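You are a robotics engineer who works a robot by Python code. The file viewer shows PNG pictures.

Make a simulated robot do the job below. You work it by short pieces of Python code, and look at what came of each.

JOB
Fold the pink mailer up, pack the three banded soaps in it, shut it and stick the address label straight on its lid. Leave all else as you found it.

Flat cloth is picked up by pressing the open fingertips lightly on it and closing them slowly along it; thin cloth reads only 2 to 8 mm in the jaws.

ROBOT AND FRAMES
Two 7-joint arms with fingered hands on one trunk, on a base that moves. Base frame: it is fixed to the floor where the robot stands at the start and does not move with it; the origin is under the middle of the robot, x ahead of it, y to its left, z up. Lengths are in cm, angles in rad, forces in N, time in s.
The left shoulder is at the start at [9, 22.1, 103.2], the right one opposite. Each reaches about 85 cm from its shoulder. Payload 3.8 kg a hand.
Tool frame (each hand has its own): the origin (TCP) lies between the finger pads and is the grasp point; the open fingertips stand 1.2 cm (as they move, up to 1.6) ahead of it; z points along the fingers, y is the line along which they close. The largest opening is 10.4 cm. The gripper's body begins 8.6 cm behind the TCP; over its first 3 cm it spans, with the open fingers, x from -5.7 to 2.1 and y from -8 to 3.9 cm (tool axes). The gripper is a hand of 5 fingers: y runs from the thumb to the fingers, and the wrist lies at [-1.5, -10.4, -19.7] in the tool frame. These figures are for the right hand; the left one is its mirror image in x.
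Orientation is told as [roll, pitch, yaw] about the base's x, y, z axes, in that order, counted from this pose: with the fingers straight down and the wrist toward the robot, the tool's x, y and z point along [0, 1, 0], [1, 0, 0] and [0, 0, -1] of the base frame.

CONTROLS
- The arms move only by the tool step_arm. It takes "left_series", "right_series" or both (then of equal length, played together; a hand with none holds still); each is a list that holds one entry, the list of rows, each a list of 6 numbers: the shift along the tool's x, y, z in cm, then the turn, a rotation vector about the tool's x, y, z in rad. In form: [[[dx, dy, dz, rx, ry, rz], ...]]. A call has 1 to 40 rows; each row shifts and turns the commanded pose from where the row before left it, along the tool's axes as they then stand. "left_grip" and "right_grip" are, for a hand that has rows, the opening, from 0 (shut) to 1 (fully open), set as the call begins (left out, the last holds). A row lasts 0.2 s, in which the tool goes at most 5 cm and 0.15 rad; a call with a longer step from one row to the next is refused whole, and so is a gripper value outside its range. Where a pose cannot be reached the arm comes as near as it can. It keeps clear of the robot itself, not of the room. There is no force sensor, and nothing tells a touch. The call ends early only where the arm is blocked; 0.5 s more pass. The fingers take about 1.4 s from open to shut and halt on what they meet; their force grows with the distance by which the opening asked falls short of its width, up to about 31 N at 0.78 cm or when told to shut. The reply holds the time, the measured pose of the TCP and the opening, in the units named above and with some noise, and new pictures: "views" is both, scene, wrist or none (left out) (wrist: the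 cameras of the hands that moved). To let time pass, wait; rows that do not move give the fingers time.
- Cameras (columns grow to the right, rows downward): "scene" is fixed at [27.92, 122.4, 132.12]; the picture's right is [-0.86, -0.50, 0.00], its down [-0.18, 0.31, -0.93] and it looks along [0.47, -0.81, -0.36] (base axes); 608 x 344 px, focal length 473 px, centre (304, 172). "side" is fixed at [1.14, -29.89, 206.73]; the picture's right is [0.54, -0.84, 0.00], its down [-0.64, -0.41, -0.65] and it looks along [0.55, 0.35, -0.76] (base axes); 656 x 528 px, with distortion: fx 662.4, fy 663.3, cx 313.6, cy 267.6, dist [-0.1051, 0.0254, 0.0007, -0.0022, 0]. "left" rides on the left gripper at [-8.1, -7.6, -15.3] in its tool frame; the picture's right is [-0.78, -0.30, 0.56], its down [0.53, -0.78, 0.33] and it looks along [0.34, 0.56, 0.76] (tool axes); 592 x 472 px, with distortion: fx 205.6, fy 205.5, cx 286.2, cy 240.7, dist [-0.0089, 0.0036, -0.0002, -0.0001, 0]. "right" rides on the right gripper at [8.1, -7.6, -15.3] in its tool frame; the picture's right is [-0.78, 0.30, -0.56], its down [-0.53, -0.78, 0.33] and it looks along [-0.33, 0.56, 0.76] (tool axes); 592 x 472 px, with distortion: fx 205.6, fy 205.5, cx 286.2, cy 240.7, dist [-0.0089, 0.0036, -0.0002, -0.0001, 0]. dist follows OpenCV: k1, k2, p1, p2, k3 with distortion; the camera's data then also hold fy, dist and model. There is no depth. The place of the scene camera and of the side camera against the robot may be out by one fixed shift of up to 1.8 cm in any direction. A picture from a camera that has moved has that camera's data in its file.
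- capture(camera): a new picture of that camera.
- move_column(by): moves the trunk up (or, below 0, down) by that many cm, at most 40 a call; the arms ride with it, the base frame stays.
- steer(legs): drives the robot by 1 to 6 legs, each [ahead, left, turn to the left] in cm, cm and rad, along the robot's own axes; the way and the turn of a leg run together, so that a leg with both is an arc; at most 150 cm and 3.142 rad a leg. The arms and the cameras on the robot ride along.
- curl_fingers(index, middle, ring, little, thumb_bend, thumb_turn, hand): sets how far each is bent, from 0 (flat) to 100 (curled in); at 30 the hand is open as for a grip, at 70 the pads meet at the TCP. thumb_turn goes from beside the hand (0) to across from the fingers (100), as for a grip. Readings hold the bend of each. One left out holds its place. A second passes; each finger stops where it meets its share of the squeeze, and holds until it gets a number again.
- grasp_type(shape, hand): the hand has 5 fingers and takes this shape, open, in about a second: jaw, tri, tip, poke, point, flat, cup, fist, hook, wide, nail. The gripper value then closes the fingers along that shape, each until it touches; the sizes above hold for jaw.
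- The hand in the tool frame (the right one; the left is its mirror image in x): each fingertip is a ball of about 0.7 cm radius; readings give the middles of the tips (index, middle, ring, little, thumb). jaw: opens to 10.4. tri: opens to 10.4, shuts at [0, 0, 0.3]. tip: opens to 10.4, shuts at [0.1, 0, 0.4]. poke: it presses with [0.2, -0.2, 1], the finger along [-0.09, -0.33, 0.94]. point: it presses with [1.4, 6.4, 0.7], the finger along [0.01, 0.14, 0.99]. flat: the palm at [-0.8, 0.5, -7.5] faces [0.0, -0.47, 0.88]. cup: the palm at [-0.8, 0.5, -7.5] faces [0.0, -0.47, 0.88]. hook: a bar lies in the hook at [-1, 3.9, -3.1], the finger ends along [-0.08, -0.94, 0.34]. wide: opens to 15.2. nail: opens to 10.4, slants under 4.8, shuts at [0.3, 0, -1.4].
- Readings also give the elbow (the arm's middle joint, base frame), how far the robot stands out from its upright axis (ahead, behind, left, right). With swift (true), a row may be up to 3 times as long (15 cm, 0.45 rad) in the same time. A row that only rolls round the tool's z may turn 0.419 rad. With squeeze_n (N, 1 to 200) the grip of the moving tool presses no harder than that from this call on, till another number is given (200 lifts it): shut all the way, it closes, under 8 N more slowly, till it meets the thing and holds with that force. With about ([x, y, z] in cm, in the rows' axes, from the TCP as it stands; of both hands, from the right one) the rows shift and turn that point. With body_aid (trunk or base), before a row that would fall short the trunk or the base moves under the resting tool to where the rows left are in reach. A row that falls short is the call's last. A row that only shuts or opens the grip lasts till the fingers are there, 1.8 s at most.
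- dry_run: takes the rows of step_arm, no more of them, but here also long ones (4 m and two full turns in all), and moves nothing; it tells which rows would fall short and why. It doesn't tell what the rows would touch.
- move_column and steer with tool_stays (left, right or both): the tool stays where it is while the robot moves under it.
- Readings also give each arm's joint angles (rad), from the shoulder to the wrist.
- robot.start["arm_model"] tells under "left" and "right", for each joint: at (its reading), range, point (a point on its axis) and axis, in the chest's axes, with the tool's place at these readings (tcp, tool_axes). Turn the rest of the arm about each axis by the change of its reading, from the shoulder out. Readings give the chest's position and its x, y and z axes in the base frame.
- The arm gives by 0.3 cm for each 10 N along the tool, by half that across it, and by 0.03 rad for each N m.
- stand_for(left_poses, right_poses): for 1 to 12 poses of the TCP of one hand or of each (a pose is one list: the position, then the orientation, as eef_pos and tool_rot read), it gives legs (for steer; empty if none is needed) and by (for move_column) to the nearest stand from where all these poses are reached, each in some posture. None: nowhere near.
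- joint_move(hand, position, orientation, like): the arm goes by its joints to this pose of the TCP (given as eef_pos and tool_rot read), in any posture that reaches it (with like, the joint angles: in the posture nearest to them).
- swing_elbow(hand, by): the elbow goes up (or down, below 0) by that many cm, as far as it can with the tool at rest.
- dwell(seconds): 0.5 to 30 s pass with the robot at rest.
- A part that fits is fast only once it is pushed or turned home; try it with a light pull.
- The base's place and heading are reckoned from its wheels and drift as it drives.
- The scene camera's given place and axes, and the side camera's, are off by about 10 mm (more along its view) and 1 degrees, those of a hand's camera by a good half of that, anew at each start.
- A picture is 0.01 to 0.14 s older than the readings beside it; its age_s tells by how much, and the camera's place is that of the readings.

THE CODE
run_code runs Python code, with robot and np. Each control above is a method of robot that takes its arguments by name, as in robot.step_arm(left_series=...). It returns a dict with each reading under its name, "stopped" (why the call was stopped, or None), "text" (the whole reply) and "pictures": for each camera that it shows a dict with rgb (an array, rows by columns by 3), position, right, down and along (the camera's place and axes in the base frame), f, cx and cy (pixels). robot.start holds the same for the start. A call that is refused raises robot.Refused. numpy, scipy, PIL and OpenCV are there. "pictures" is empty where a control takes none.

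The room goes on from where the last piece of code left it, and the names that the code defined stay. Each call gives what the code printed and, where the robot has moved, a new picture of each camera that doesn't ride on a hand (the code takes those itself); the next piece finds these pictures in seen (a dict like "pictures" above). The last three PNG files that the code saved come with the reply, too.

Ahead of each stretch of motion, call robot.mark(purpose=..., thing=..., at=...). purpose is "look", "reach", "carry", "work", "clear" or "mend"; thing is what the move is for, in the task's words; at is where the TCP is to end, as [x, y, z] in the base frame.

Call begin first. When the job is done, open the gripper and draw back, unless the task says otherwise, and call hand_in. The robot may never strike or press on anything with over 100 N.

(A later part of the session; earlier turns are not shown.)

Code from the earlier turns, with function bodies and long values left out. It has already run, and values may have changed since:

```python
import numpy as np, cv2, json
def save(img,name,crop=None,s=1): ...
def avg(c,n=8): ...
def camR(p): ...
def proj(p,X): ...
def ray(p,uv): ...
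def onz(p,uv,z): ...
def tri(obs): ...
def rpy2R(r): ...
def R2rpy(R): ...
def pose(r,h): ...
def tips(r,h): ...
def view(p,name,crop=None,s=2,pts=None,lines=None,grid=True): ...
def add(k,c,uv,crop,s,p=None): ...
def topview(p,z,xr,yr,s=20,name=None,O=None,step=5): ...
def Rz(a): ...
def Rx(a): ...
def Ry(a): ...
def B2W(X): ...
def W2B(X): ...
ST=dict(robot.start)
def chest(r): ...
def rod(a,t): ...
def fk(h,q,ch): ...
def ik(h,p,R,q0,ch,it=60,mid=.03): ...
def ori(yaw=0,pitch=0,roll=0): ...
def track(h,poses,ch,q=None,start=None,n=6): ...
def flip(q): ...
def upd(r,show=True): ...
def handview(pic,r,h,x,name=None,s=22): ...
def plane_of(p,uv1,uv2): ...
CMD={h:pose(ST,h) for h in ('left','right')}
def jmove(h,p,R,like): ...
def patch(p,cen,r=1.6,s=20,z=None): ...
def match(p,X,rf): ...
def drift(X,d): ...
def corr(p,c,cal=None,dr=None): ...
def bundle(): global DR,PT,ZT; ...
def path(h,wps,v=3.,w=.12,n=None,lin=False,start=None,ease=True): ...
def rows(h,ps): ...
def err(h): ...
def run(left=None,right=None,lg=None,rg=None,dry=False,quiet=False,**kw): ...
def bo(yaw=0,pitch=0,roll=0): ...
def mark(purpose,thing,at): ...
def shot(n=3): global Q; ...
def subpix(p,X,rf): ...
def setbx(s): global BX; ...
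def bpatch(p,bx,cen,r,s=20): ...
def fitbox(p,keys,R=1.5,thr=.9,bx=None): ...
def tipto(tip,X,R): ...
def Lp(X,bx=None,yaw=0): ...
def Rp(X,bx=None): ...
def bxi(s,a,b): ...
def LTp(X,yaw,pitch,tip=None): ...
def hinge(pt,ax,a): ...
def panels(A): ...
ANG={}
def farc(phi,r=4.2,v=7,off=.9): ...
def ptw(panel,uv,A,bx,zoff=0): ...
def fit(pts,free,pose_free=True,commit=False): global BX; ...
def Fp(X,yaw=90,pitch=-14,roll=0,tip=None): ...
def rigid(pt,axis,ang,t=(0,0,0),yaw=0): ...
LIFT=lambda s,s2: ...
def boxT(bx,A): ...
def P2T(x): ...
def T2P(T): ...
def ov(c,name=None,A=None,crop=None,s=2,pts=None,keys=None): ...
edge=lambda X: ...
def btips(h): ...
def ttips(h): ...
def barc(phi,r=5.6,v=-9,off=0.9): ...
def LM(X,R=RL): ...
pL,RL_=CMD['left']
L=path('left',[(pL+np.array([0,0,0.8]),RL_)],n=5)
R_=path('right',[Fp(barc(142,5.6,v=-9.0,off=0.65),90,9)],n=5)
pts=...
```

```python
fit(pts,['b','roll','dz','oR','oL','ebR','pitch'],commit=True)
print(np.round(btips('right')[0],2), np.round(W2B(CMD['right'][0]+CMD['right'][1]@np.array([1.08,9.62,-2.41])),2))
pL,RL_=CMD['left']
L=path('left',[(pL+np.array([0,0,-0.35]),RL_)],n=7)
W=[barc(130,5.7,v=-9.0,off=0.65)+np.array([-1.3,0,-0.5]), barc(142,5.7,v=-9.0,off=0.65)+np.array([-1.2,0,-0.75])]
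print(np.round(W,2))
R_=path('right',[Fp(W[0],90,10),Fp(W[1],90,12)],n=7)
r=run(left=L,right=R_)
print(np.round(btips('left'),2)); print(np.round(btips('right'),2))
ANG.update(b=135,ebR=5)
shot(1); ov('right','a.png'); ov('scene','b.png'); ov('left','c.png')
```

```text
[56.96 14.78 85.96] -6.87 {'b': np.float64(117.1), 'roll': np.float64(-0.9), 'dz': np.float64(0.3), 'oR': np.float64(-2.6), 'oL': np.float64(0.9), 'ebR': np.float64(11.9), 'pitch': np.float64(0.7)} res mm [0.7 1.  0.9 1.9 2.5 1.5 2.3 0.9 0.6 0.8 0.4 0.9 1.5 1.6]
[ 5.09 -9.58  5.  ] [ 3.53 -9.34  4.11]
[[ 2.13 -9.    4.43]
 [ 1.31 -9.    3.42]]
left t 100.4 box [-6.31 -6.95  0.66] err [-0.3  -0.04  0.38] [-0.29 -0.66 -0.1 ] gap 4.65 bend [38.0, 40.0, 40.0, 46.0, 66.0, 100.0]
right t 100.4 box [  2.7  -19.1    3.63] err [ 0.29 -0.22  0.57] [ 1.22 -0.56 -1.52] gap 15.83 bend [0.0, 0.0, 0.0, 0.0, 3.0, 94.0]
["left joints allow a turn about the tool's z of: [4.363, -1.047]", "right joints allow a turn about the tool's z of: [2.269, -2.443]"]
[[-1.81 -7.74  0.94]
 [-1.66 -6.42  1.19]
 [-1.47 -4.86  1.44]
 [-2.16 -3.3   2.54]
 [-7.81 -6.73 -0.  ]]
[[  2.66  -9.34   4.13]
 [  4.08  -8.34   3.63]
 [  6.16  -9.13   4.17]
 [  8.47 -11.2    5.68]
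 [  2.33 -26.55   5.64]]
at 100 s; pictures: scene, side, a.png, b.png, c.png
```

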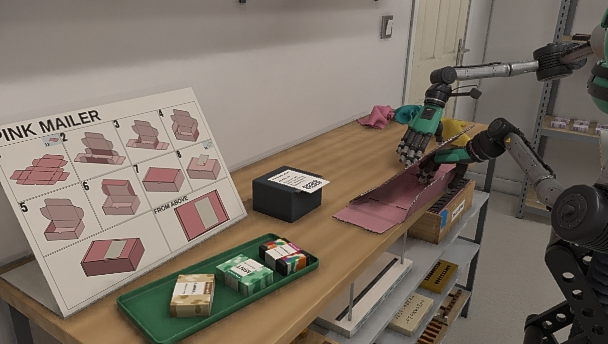

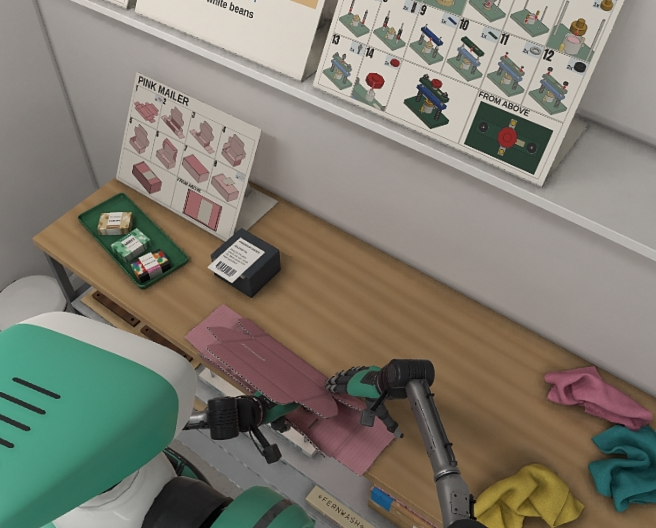

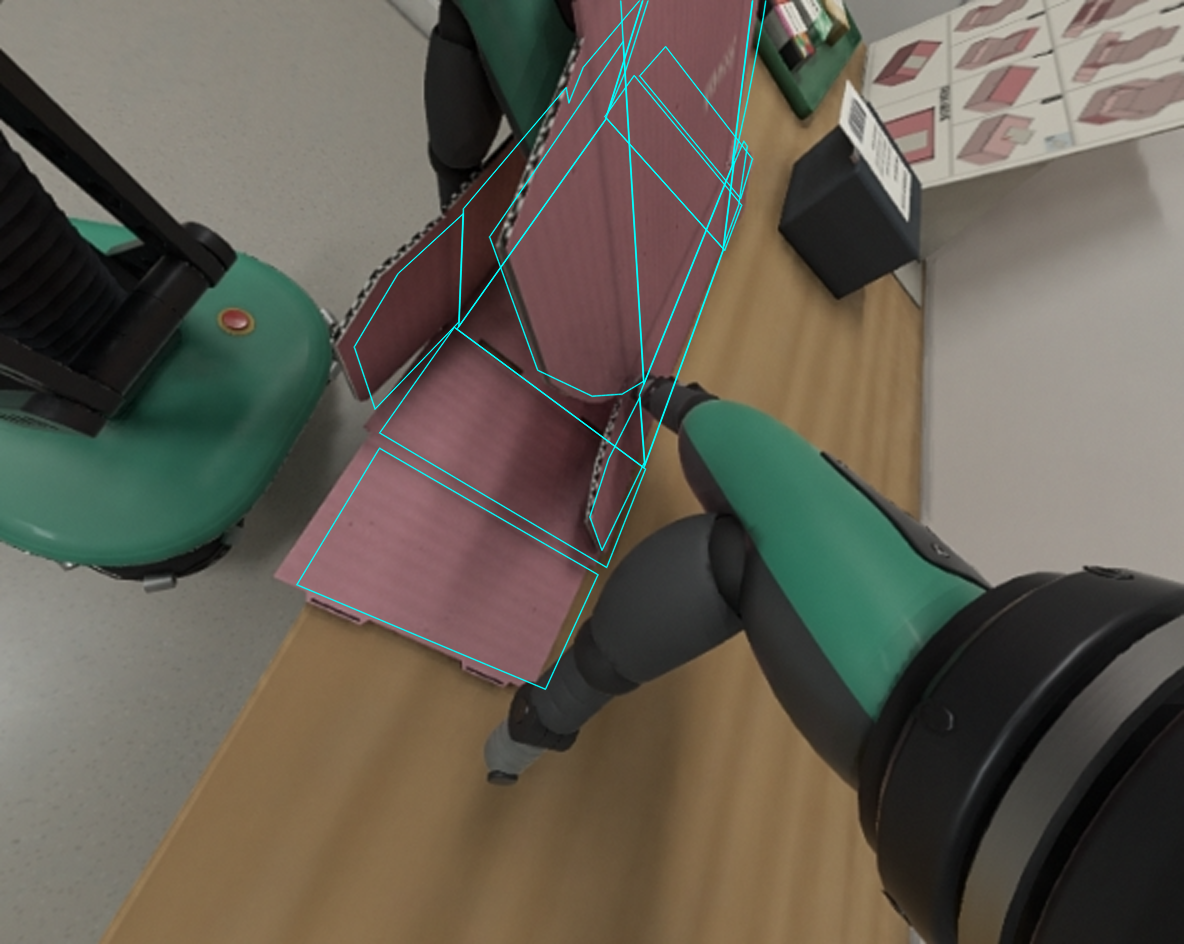

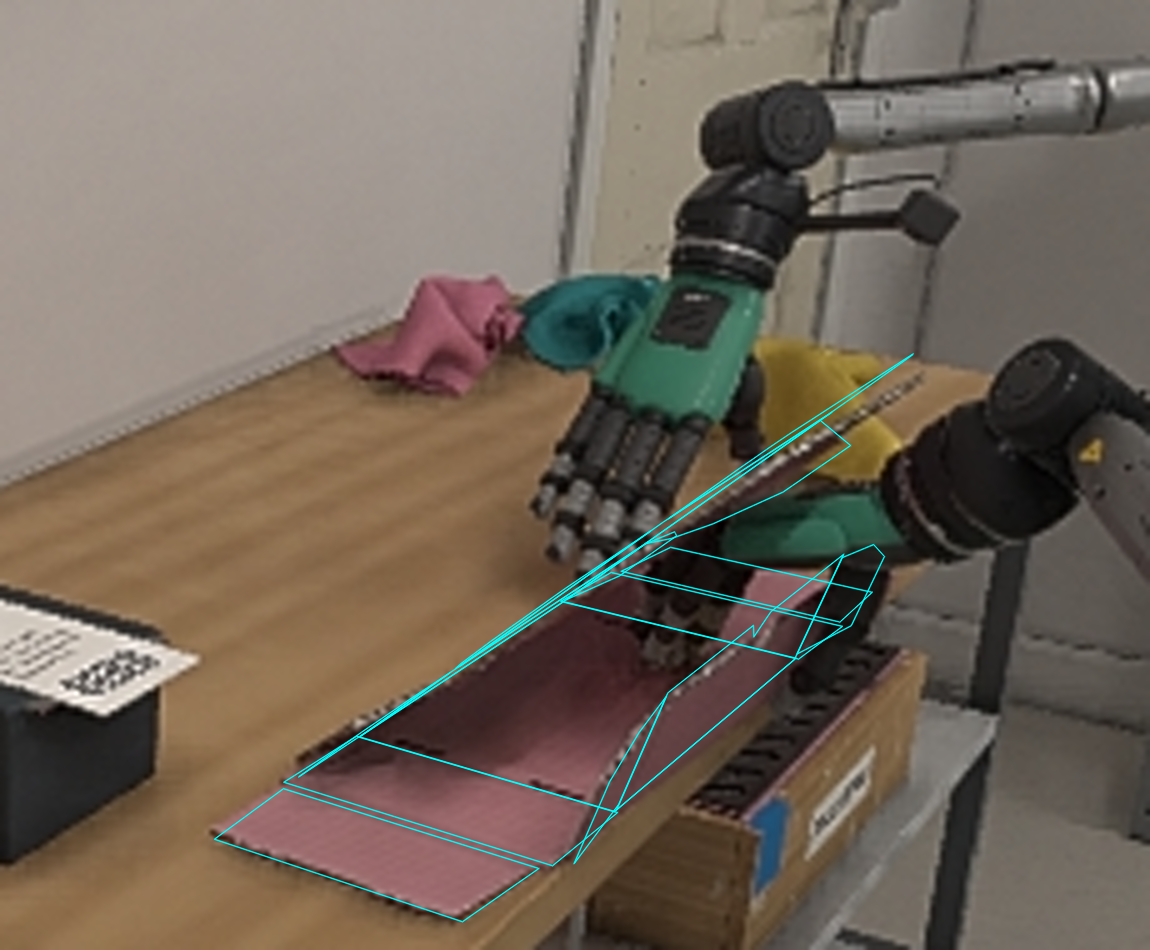

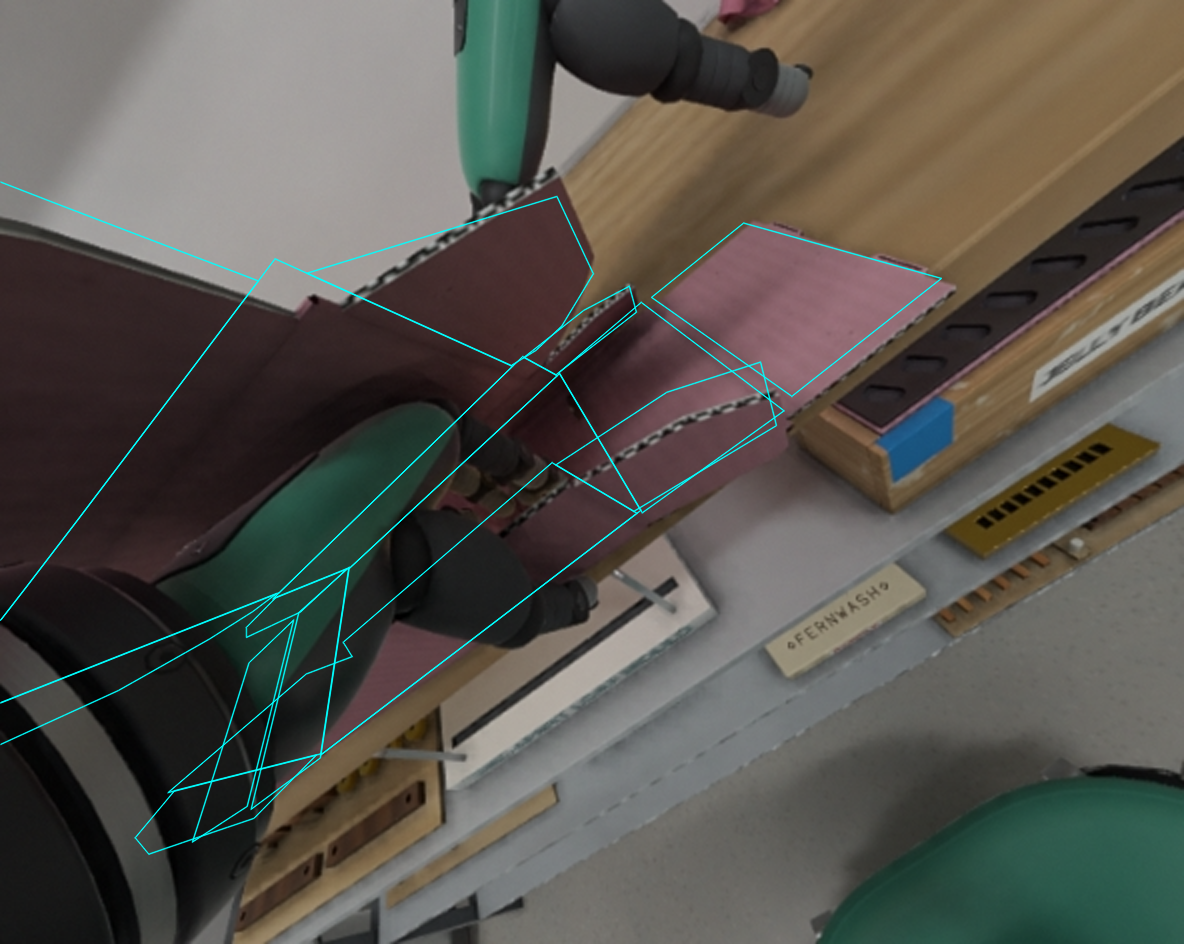

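```python
X=W2B(CMD['right'][0]+CMD['right'][1]@np.array([1.08,9.62,-2.41]))
R_=path('right',[Fp(X+np.array([-0.45,0,-0.8]),90,12)],n=3)
r=run(right=R_)
print(np.round(btips('right')[:2],2))
shot(1); ANG.update(b=142); ov('right','a.png')
r=robot.dwell(seconds=8); upd(r)
print(np.round(btips('right')[:2],2),err('right'),err('left'))
shot(1); ov('right','b.png')
```

```text
right t 101.5 box [  2.47 -19.07   2.96] err [ 0.51 -0.22  0.7 ] [ 2.66 -1.05 -1.93] gap 15.97 bend [0.0, 0.0, 0.0, 0.0, 3.0, 94.0]
["right joints allow a turn about the tool's z of: [2.269, -2.443]"]
[[ 2.71 -9.14  3.91]
 [ 3.99 -8.14  3.2 ]]
[[ 2.82 -9.22  4.  ]
 [ 4.05 -8.23  3.21]] (array([ 0.55, -0.32,  0.74]), array([ 0.04, -0.02, -0.03])) (array([-0.18, -0.09,  0.44]), array([-0.  , -0.02, -0.  ]))
at 109 s; pictures: scene, side, a.png, b.png
```

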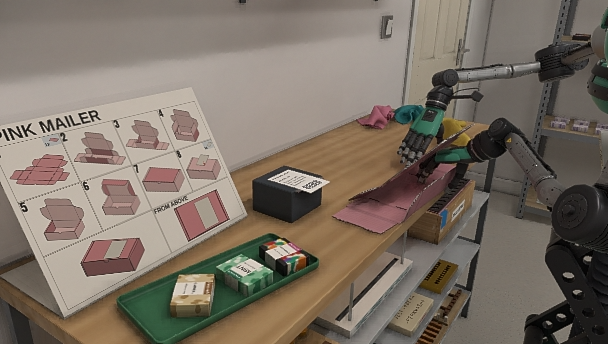

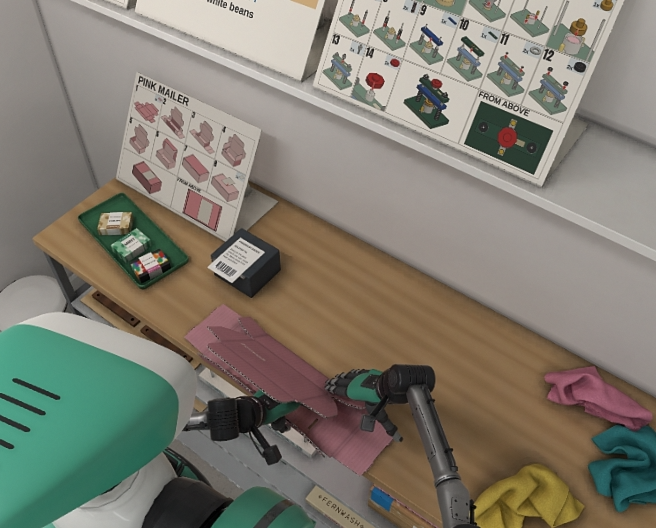

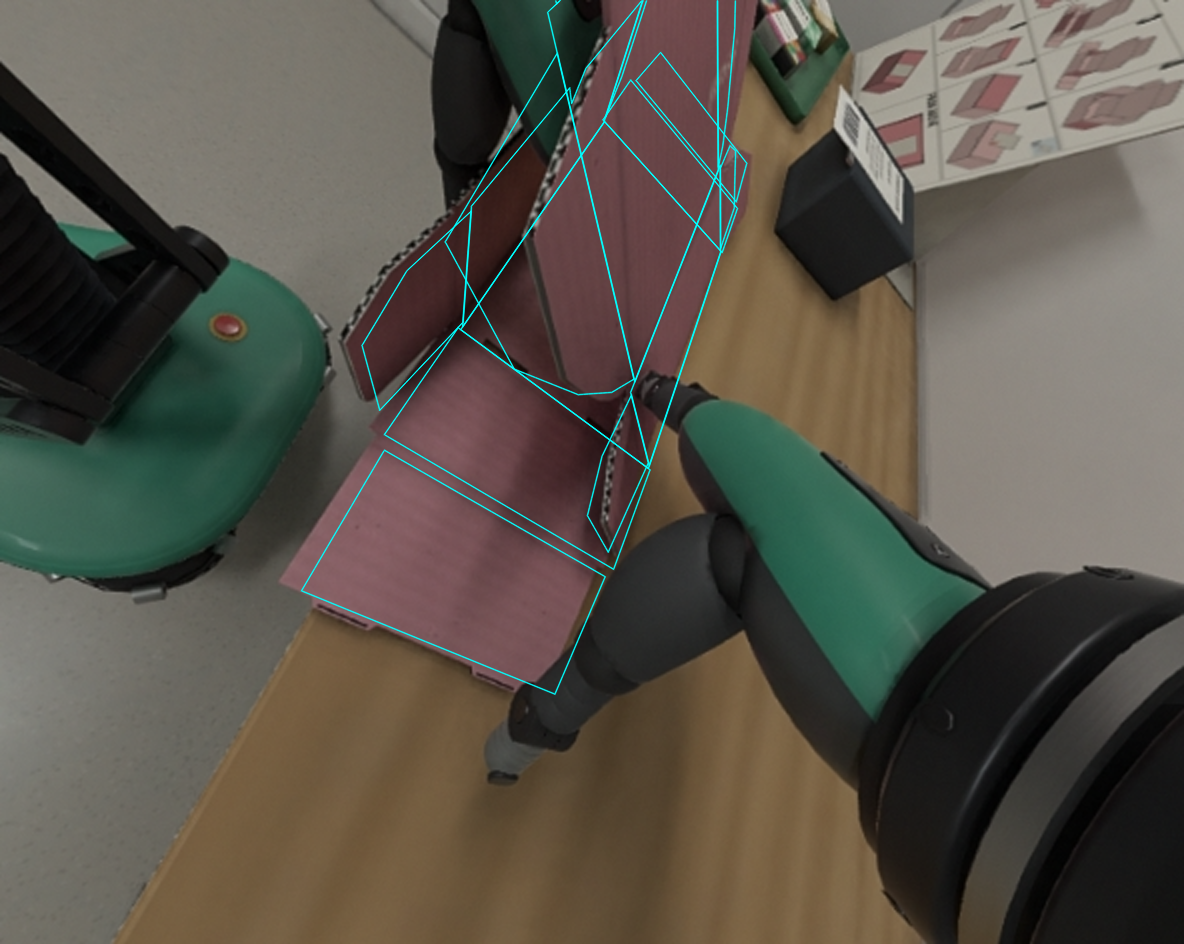

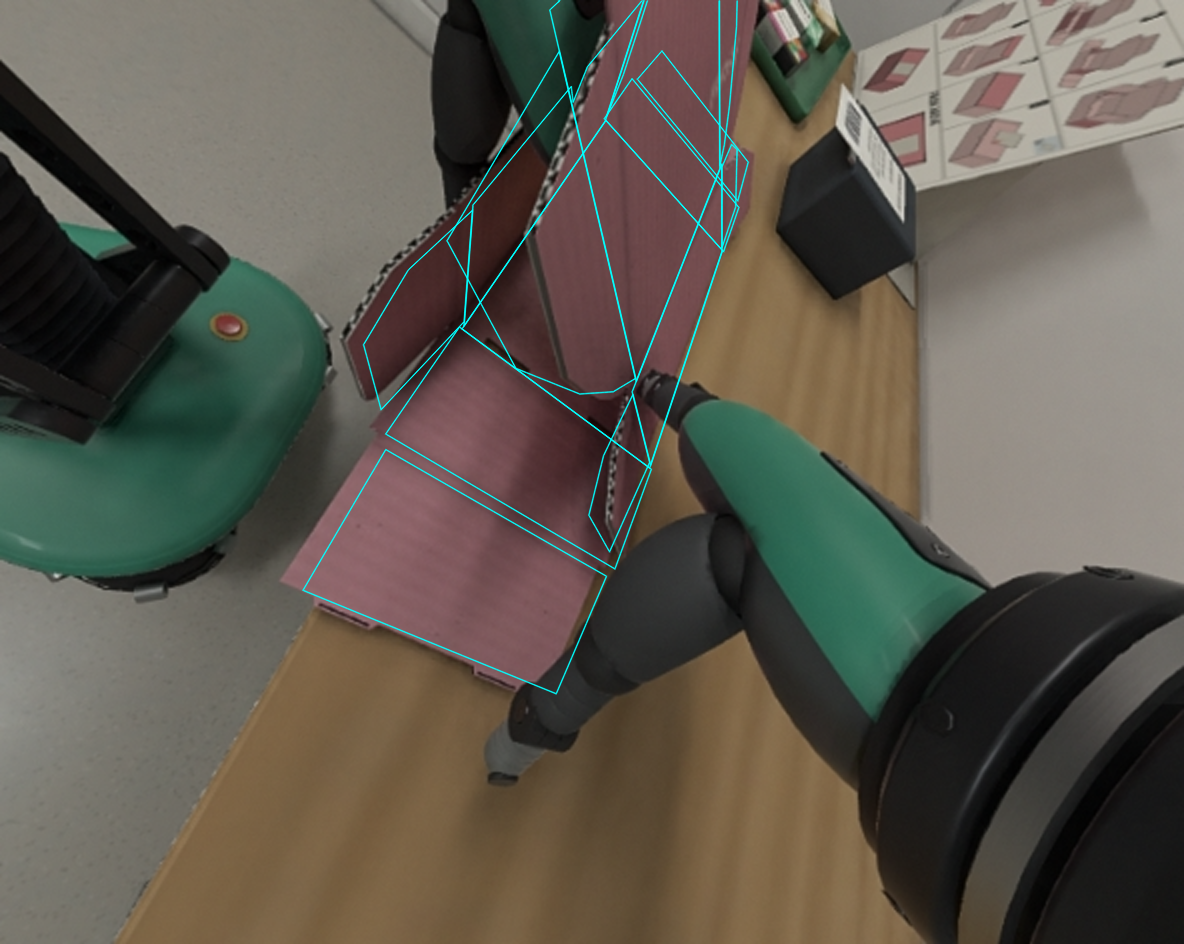

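```python
mark('clear','pink mailer: let the back wall rise',B2W([13,-30,4]))
o=np.array([-0.4,0,0])
Rw=[Fp(barc(125,5.6,-9,0.7)+o,90,10),Fp(barc(100,5.5,-9.3,0.9)+o,90,7),Fp(barc(75,5.4,-10,1.2)+o,90,5),Fp([10.6,-14,4.6],90,5),Fp([11,-19.5,6.5],85,5)]
R_=path('right',Rw,n=14)
r=run(right=R_)
print(np.round(btips('right'),2))
ANG.update(b=70,ebR=0,dR=8,oR=0,oL=0,roll=0,pitch=0,dz=0)
shot(2); ov('side','a.png'); ov('scene','b.png'); ov('right','c.png')
```

```text
right t 112.7 box [ 11.32 -29.31   5.1 ] err [0.1  0.03 0.16] [-0.02 -0.17  0.09] gap 15.9 bend [0.0, 0.0, 0.0, 0.0, 3.0, 94.0]
["right joints allow a turn about the tool's z of: [4.014, -0.873]"]
[[ 10.91 -19.56   6.53]
 [ 13.33 -18.78   6.22]
 [ 15.36 -19.67   6.63]
 [ 17.53 -22.01   7.92]
 [ 10.54 -36.87   6.46]]
at 113 s; pictures: scene, side, a.png, b.png, c.png
```

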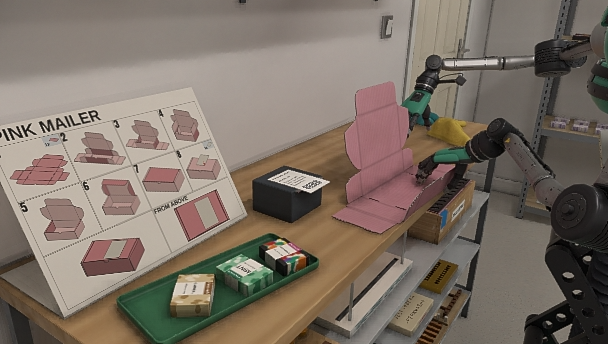

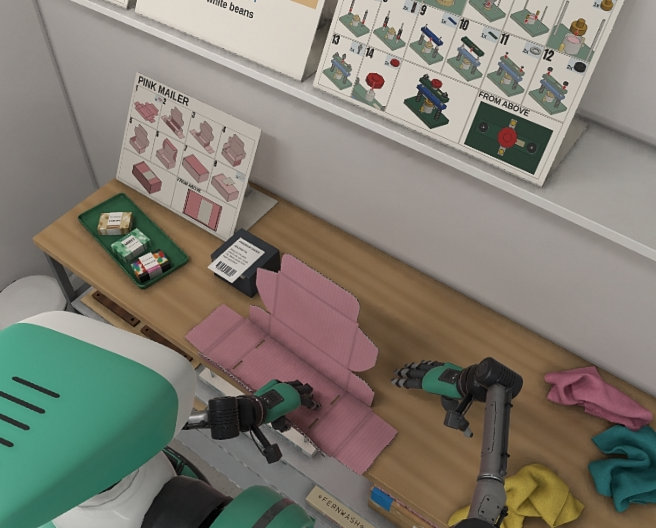

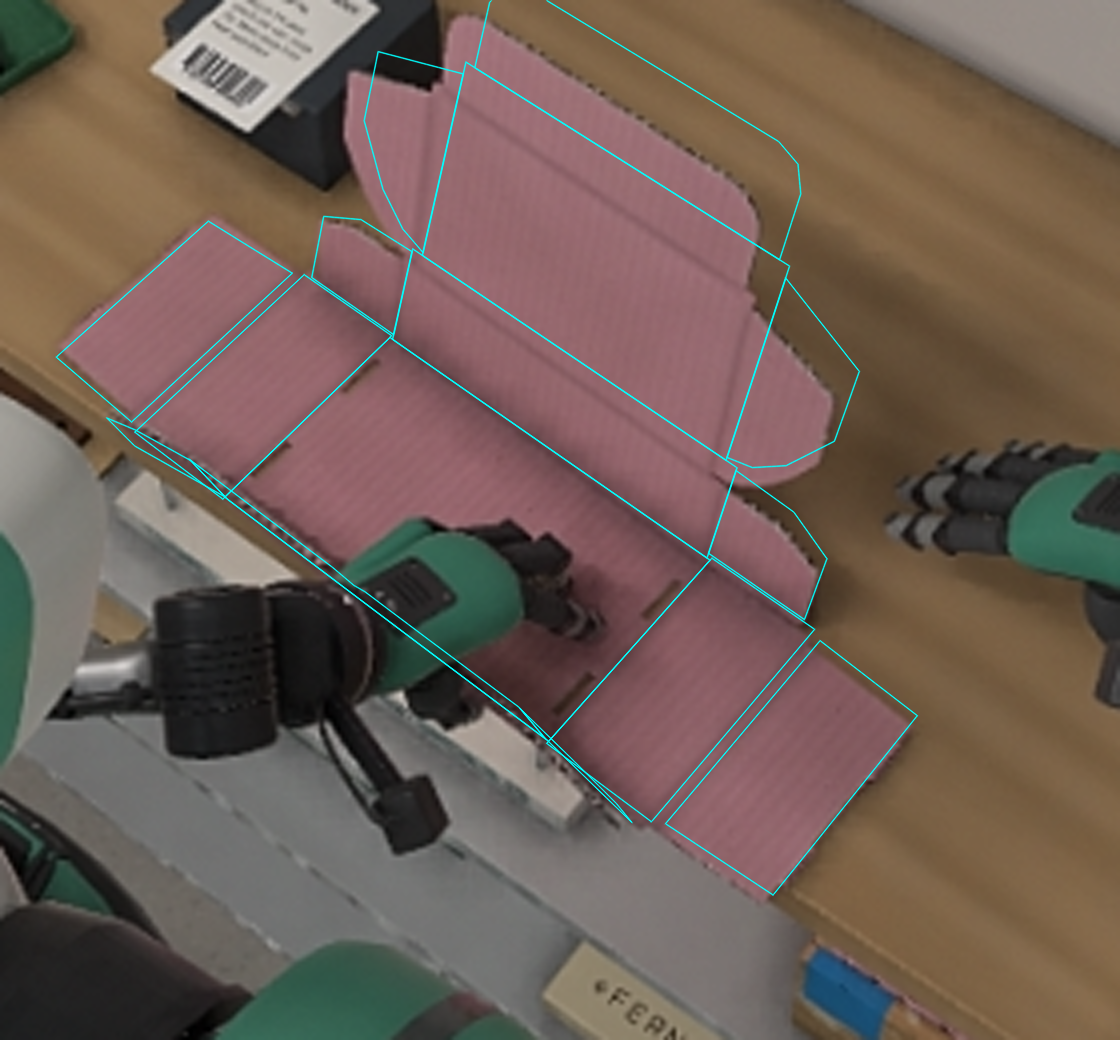

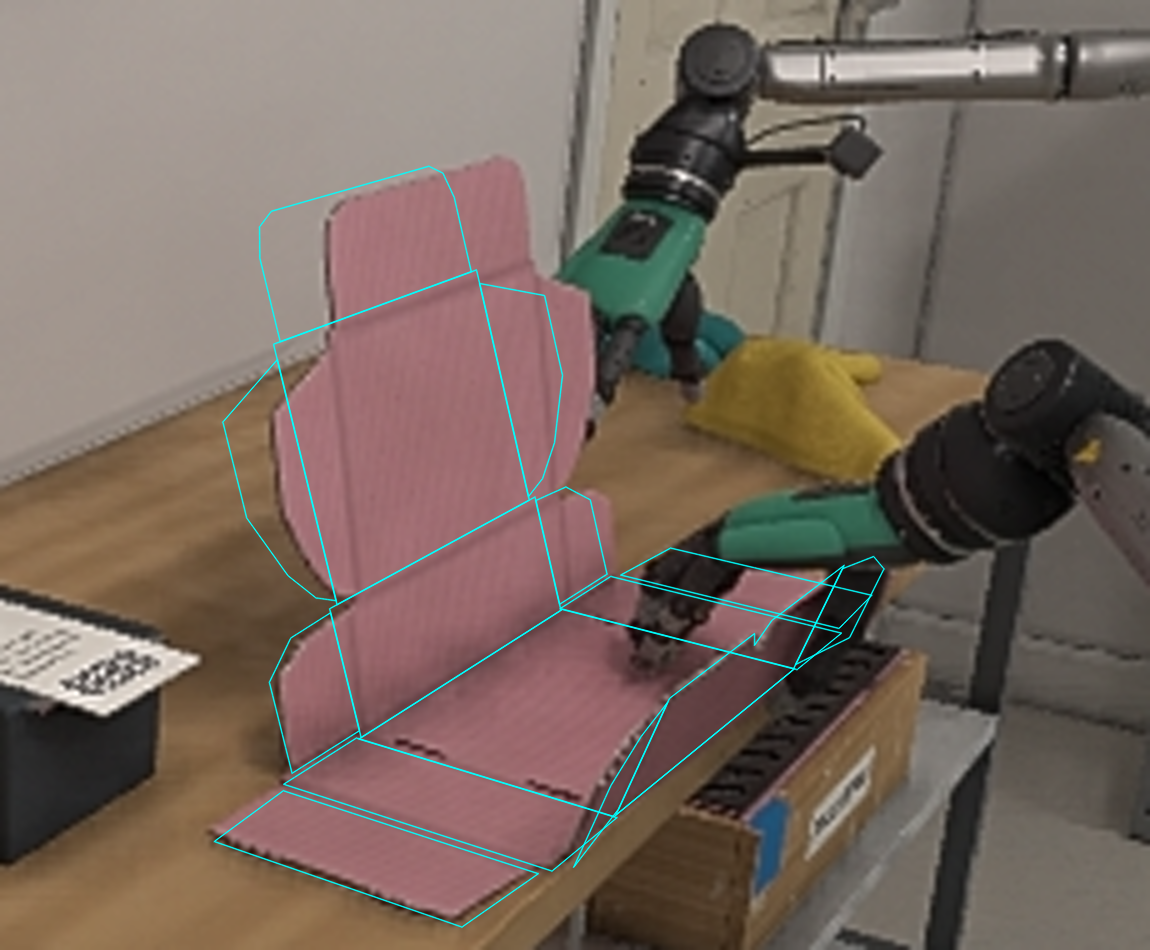

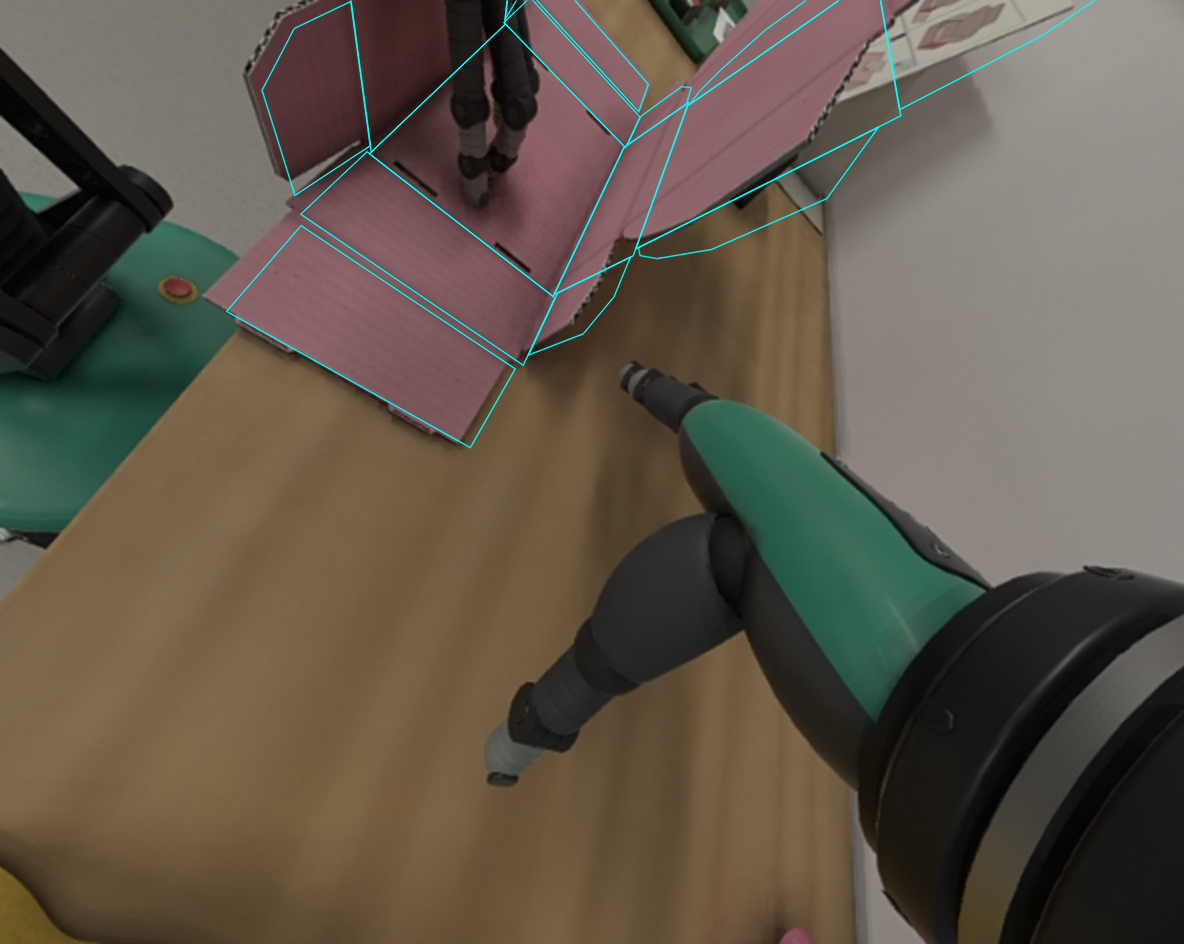

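```python
pts=[('side','floor',(3.5,10.67),(361,376)),('side','floor',(-3.5,10.67),(272,461)),('side','floor',(3.5,-10.67),(662,599)),('side','floor',(-3.5,-10.67),(574,694)),
('side','iL',(6.05,24.75),(211,215)),('side','iL',(-6.05,24.75),(60,348)),('side','iR',(6.05,-24.75),(908,722)),('side','iR',(-6.05,-24.75),(765,903)),
('right','floor',(3.5,-10.67),(512,257)),('right','floor',(-3.5,-10.67),(416,178)),('right','iR',(6.05,-24.75),(461,443)),('right','iR',(-6.05,-24.75),(204,297)),
('side','lid',(25.95,10.3),(434,86)),('side','lid',(25.95,-10.3),(754,297)),('side','b',(13.1,-11),(730,485)),('side','b',(13.1,11),(403,257)),('scene','b',(13.1,11),(343,600)),('scene','b',(13.1,-11),(560,497)),('right','b',(13.1,-11),(620,238))]
fit(pts,['b','lid'],commit=True)
print(np.round(btips('left'),2),ST['left_bend'],err('left'))
print(np.round(ori(0,0,20),2)); print(np.round(ori(0,20,0),2))
ov('right','c.png'); ov('left','a.png')
```

```text
[56.81 14.85 85.96] -8.22 {'b': np.float64(78.2), 'lid': np.float64(0.2)} res mm [0.9 0.5 0.9 0.9 2.  1.  2.4 2.4 1.3 2.7 2.2 4.  0.8 1.2 3.4 0.7 3.  1.2 0.9]
[[-0.39 -9.22  1.12]
 [-1.04 -6.63  1.13]
 [-0.8  -4.95  1.31]
 [-1.69 -3.49  2.44]
 [-7.21 -7.12 -0.06]] [31.0, 39.0, 39.0, 46.0, 66.0, 100.0] (array([-0.07, -0.17,  0.27]), array([-0.  , -0.01, -0.  ]))
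[[ 0.    1.    0.  ]
 [ 0.94  0.    0.34]
 [ 0.34  0.   -0.94]]
[[ 0.    0.94 -0.34]
 [ 1.    0.    0.  ]
 [ 0.   -0.34 -0.94]]
at 113 s; pictures: c.png, a.png
```

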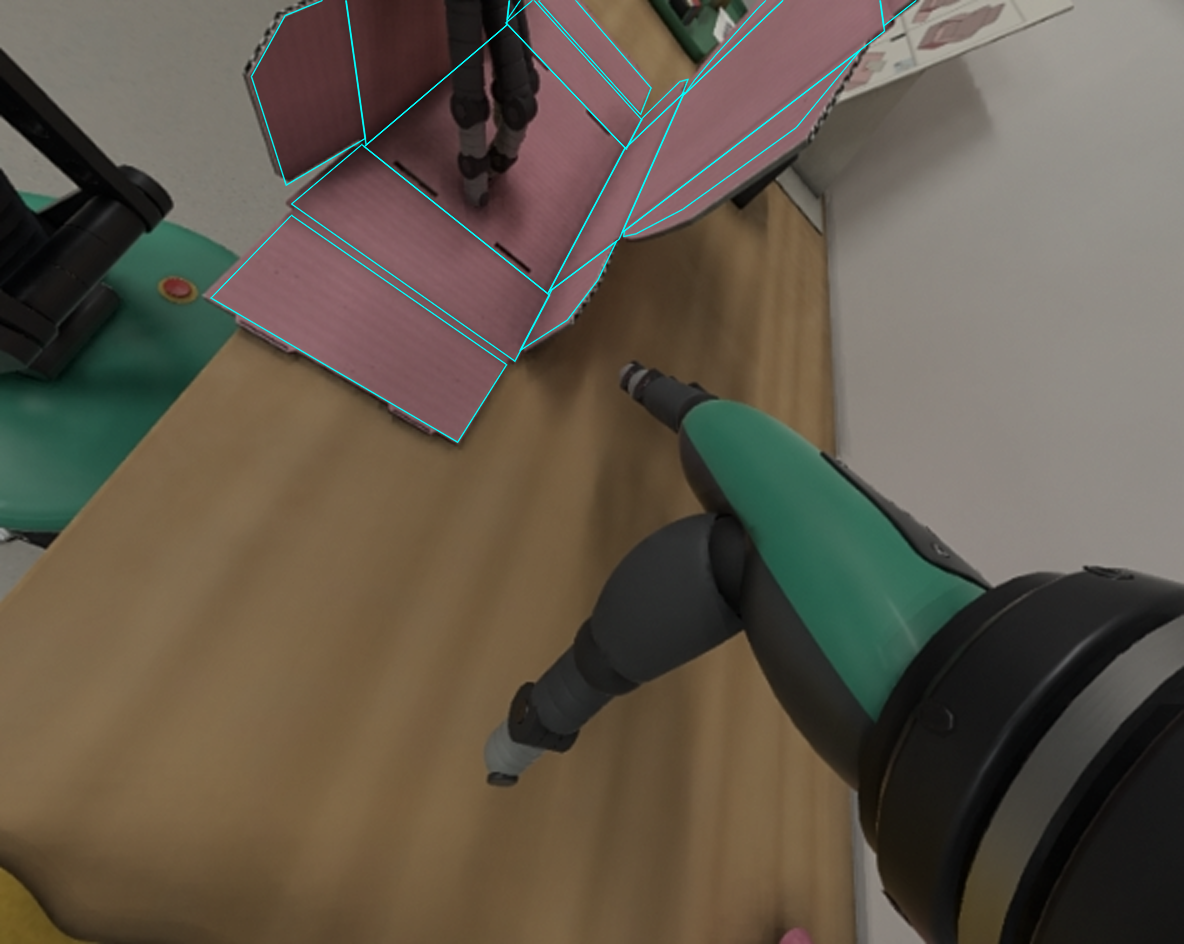

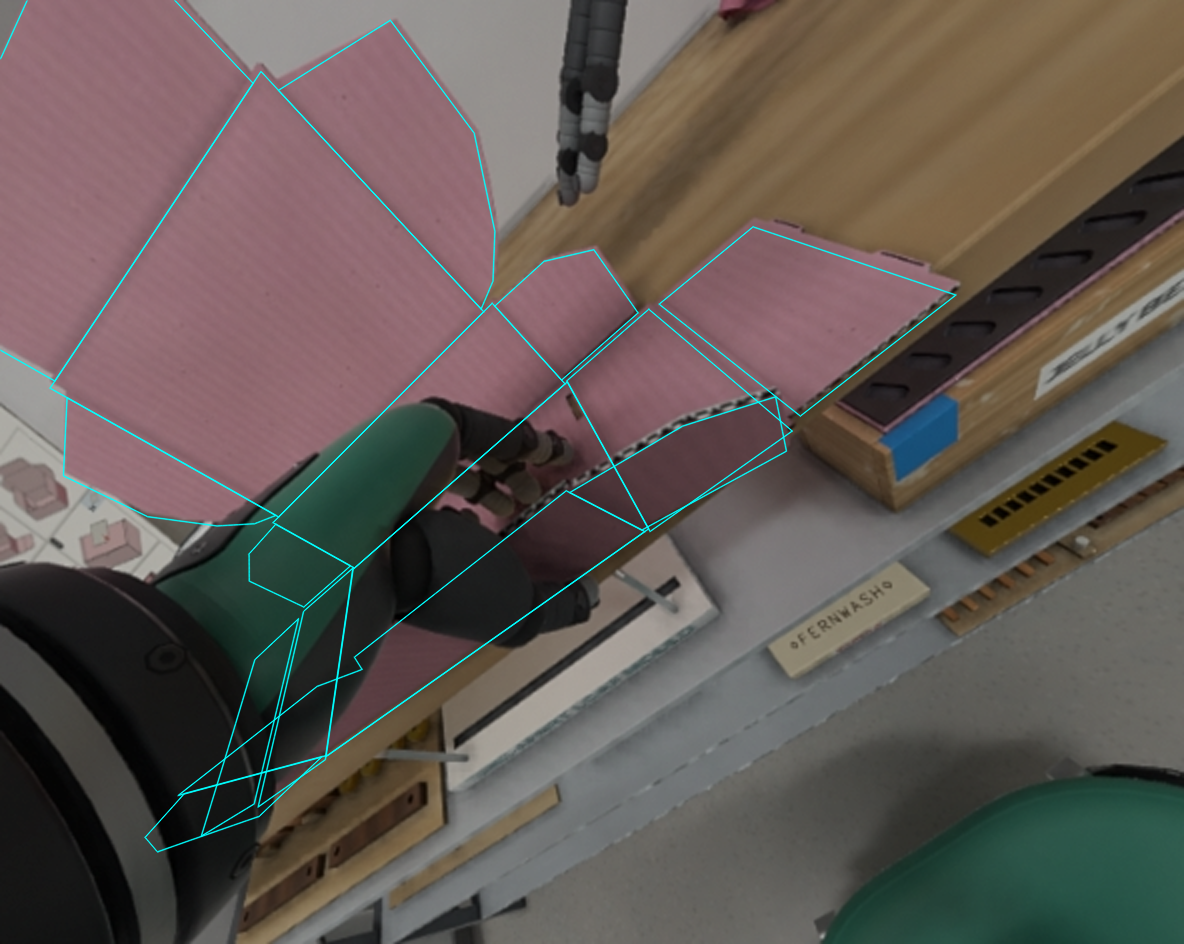

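```python
BX_new={'c':np.array([59.5,10.0,85.96]),'th':np.radians(-3.0)}
def inb(bx,X): return bx['c']+Rz(bx['th'])@np.array(X,float)
print(np.round(Rz(0.1),2))
r=robot.grasp_type(shape='wide',hand='right'); upd(r)
TW=ttips('right'); print(np.round(TW,2), ST['right_bend'], ST['right_finger_gap'])
RLp=bo(0,-13,-18)
Lw=[(B2W([-6.9,-6.8,1.9]),bo(-5,-11,-3)),(B2W([-7.7,-2,3.5]),bo(-2,-13,-10)),(B2W([-7.45,4,3.7]),RLp)]
Rr=ori(-3+25,0,8)
Rw=[(inb(BX_new,[10.3,-20.5,5.0])-Rr@TW[0],Rr)]
n=12
L=path('left',Lw,n=n); R_=path('right',Rw,n=n)
r=run(left=L,right=R_,dry=True)
```

```text
[[ 1.  -0.1  0. ]
 [ 0.1  1.   0. ]
 [ 0.   0.   1. ]]
[[ 0.67  8.2  -1.49]
 [-1.13  8.29 -1.28]
 [-2.83  8.76 -1.82]
 [-4.59  7.45 -3.53]
 [ 0.14 -8.43 -1.45]] [14.0, 16.0, 10.0, 2.0, 0.0, 100.0] 15.15
every row is in reach
left fingertips at the last pose, as now bent (base frame): [[55.2, 17.7, 90.9], [54.8, 20.2, 90.0], [55.1, 21.9, 89.7], [54.5, 23.7, 90.3], [48.5, 19.9, 88.9]]
right fingertips at the last pose, as now bent (base frame): [[68.8, -11.0, 91.0], [69.5, -12.5, 90.6], [70.5, -14.0, 90.8], [70.2, -16.3, 92.3], [53.6, -17.8, 90.9]]
at 114 s; pictures: scene, side
```

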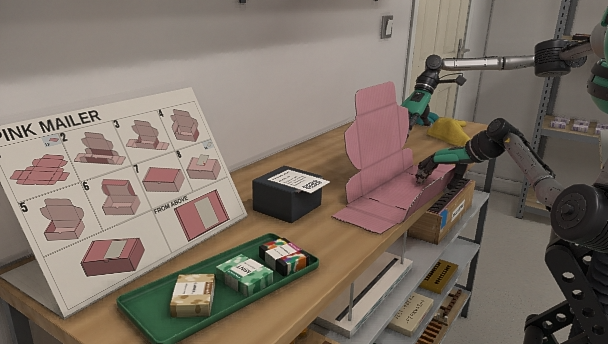

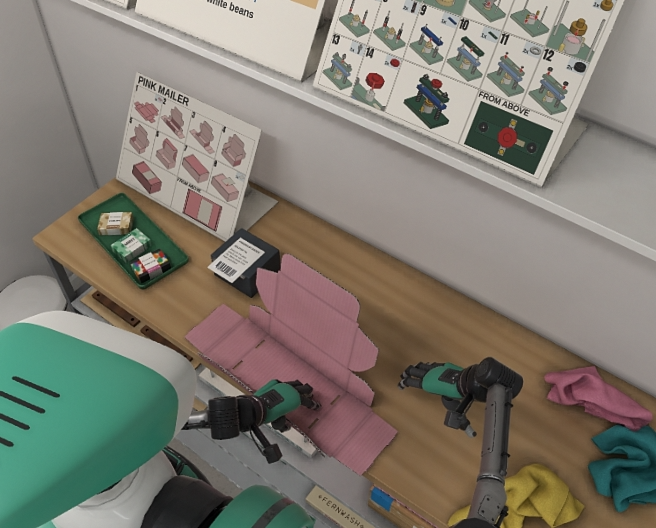

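```python
mark('reach','pink mailer: front wall (hold) and right ears',L[-1][0])
r=run(left=L,right=R_)
print(np.round(btips('left'),2))
ANG.update(f=75,dR=0)
shot(1); ov('side','a.png'); ov('left','b.png'); ov('right','c.png')
```

```text
left t 116.5 box [-7.4   4.    3.72] err [ 0.05 -0.    0.02] [ 0.06  0.33 -0.08] gap 5.48 bend [31.0, 40.0, 40.0, 46.0, 67.0, 100.0]
right t 116.5 box [  8.67 -28.36   3.39] err [ 0.06  0.05 -0.04] [ 0.22 -0.03  0.17] gap 15.17 bend [14.0, 16.0, 13.0, 2.0, 0.0, 100.0]
["left joints allow a turn about the tool's z of: [0.698, -1.745]", "right joints allow a turn about the tool's z of: [2.967, -2.618]"]
[[-1.99  2.52  4.93]
 [-2.79  4.99  3.93]
 [-2.6   6.63  3.89]
 [-3.54  8.32  4.42]
 [-8.56  3.76  3.23]]
at 116 s; pictures: scene, side, a.png, b.png, c.png
```

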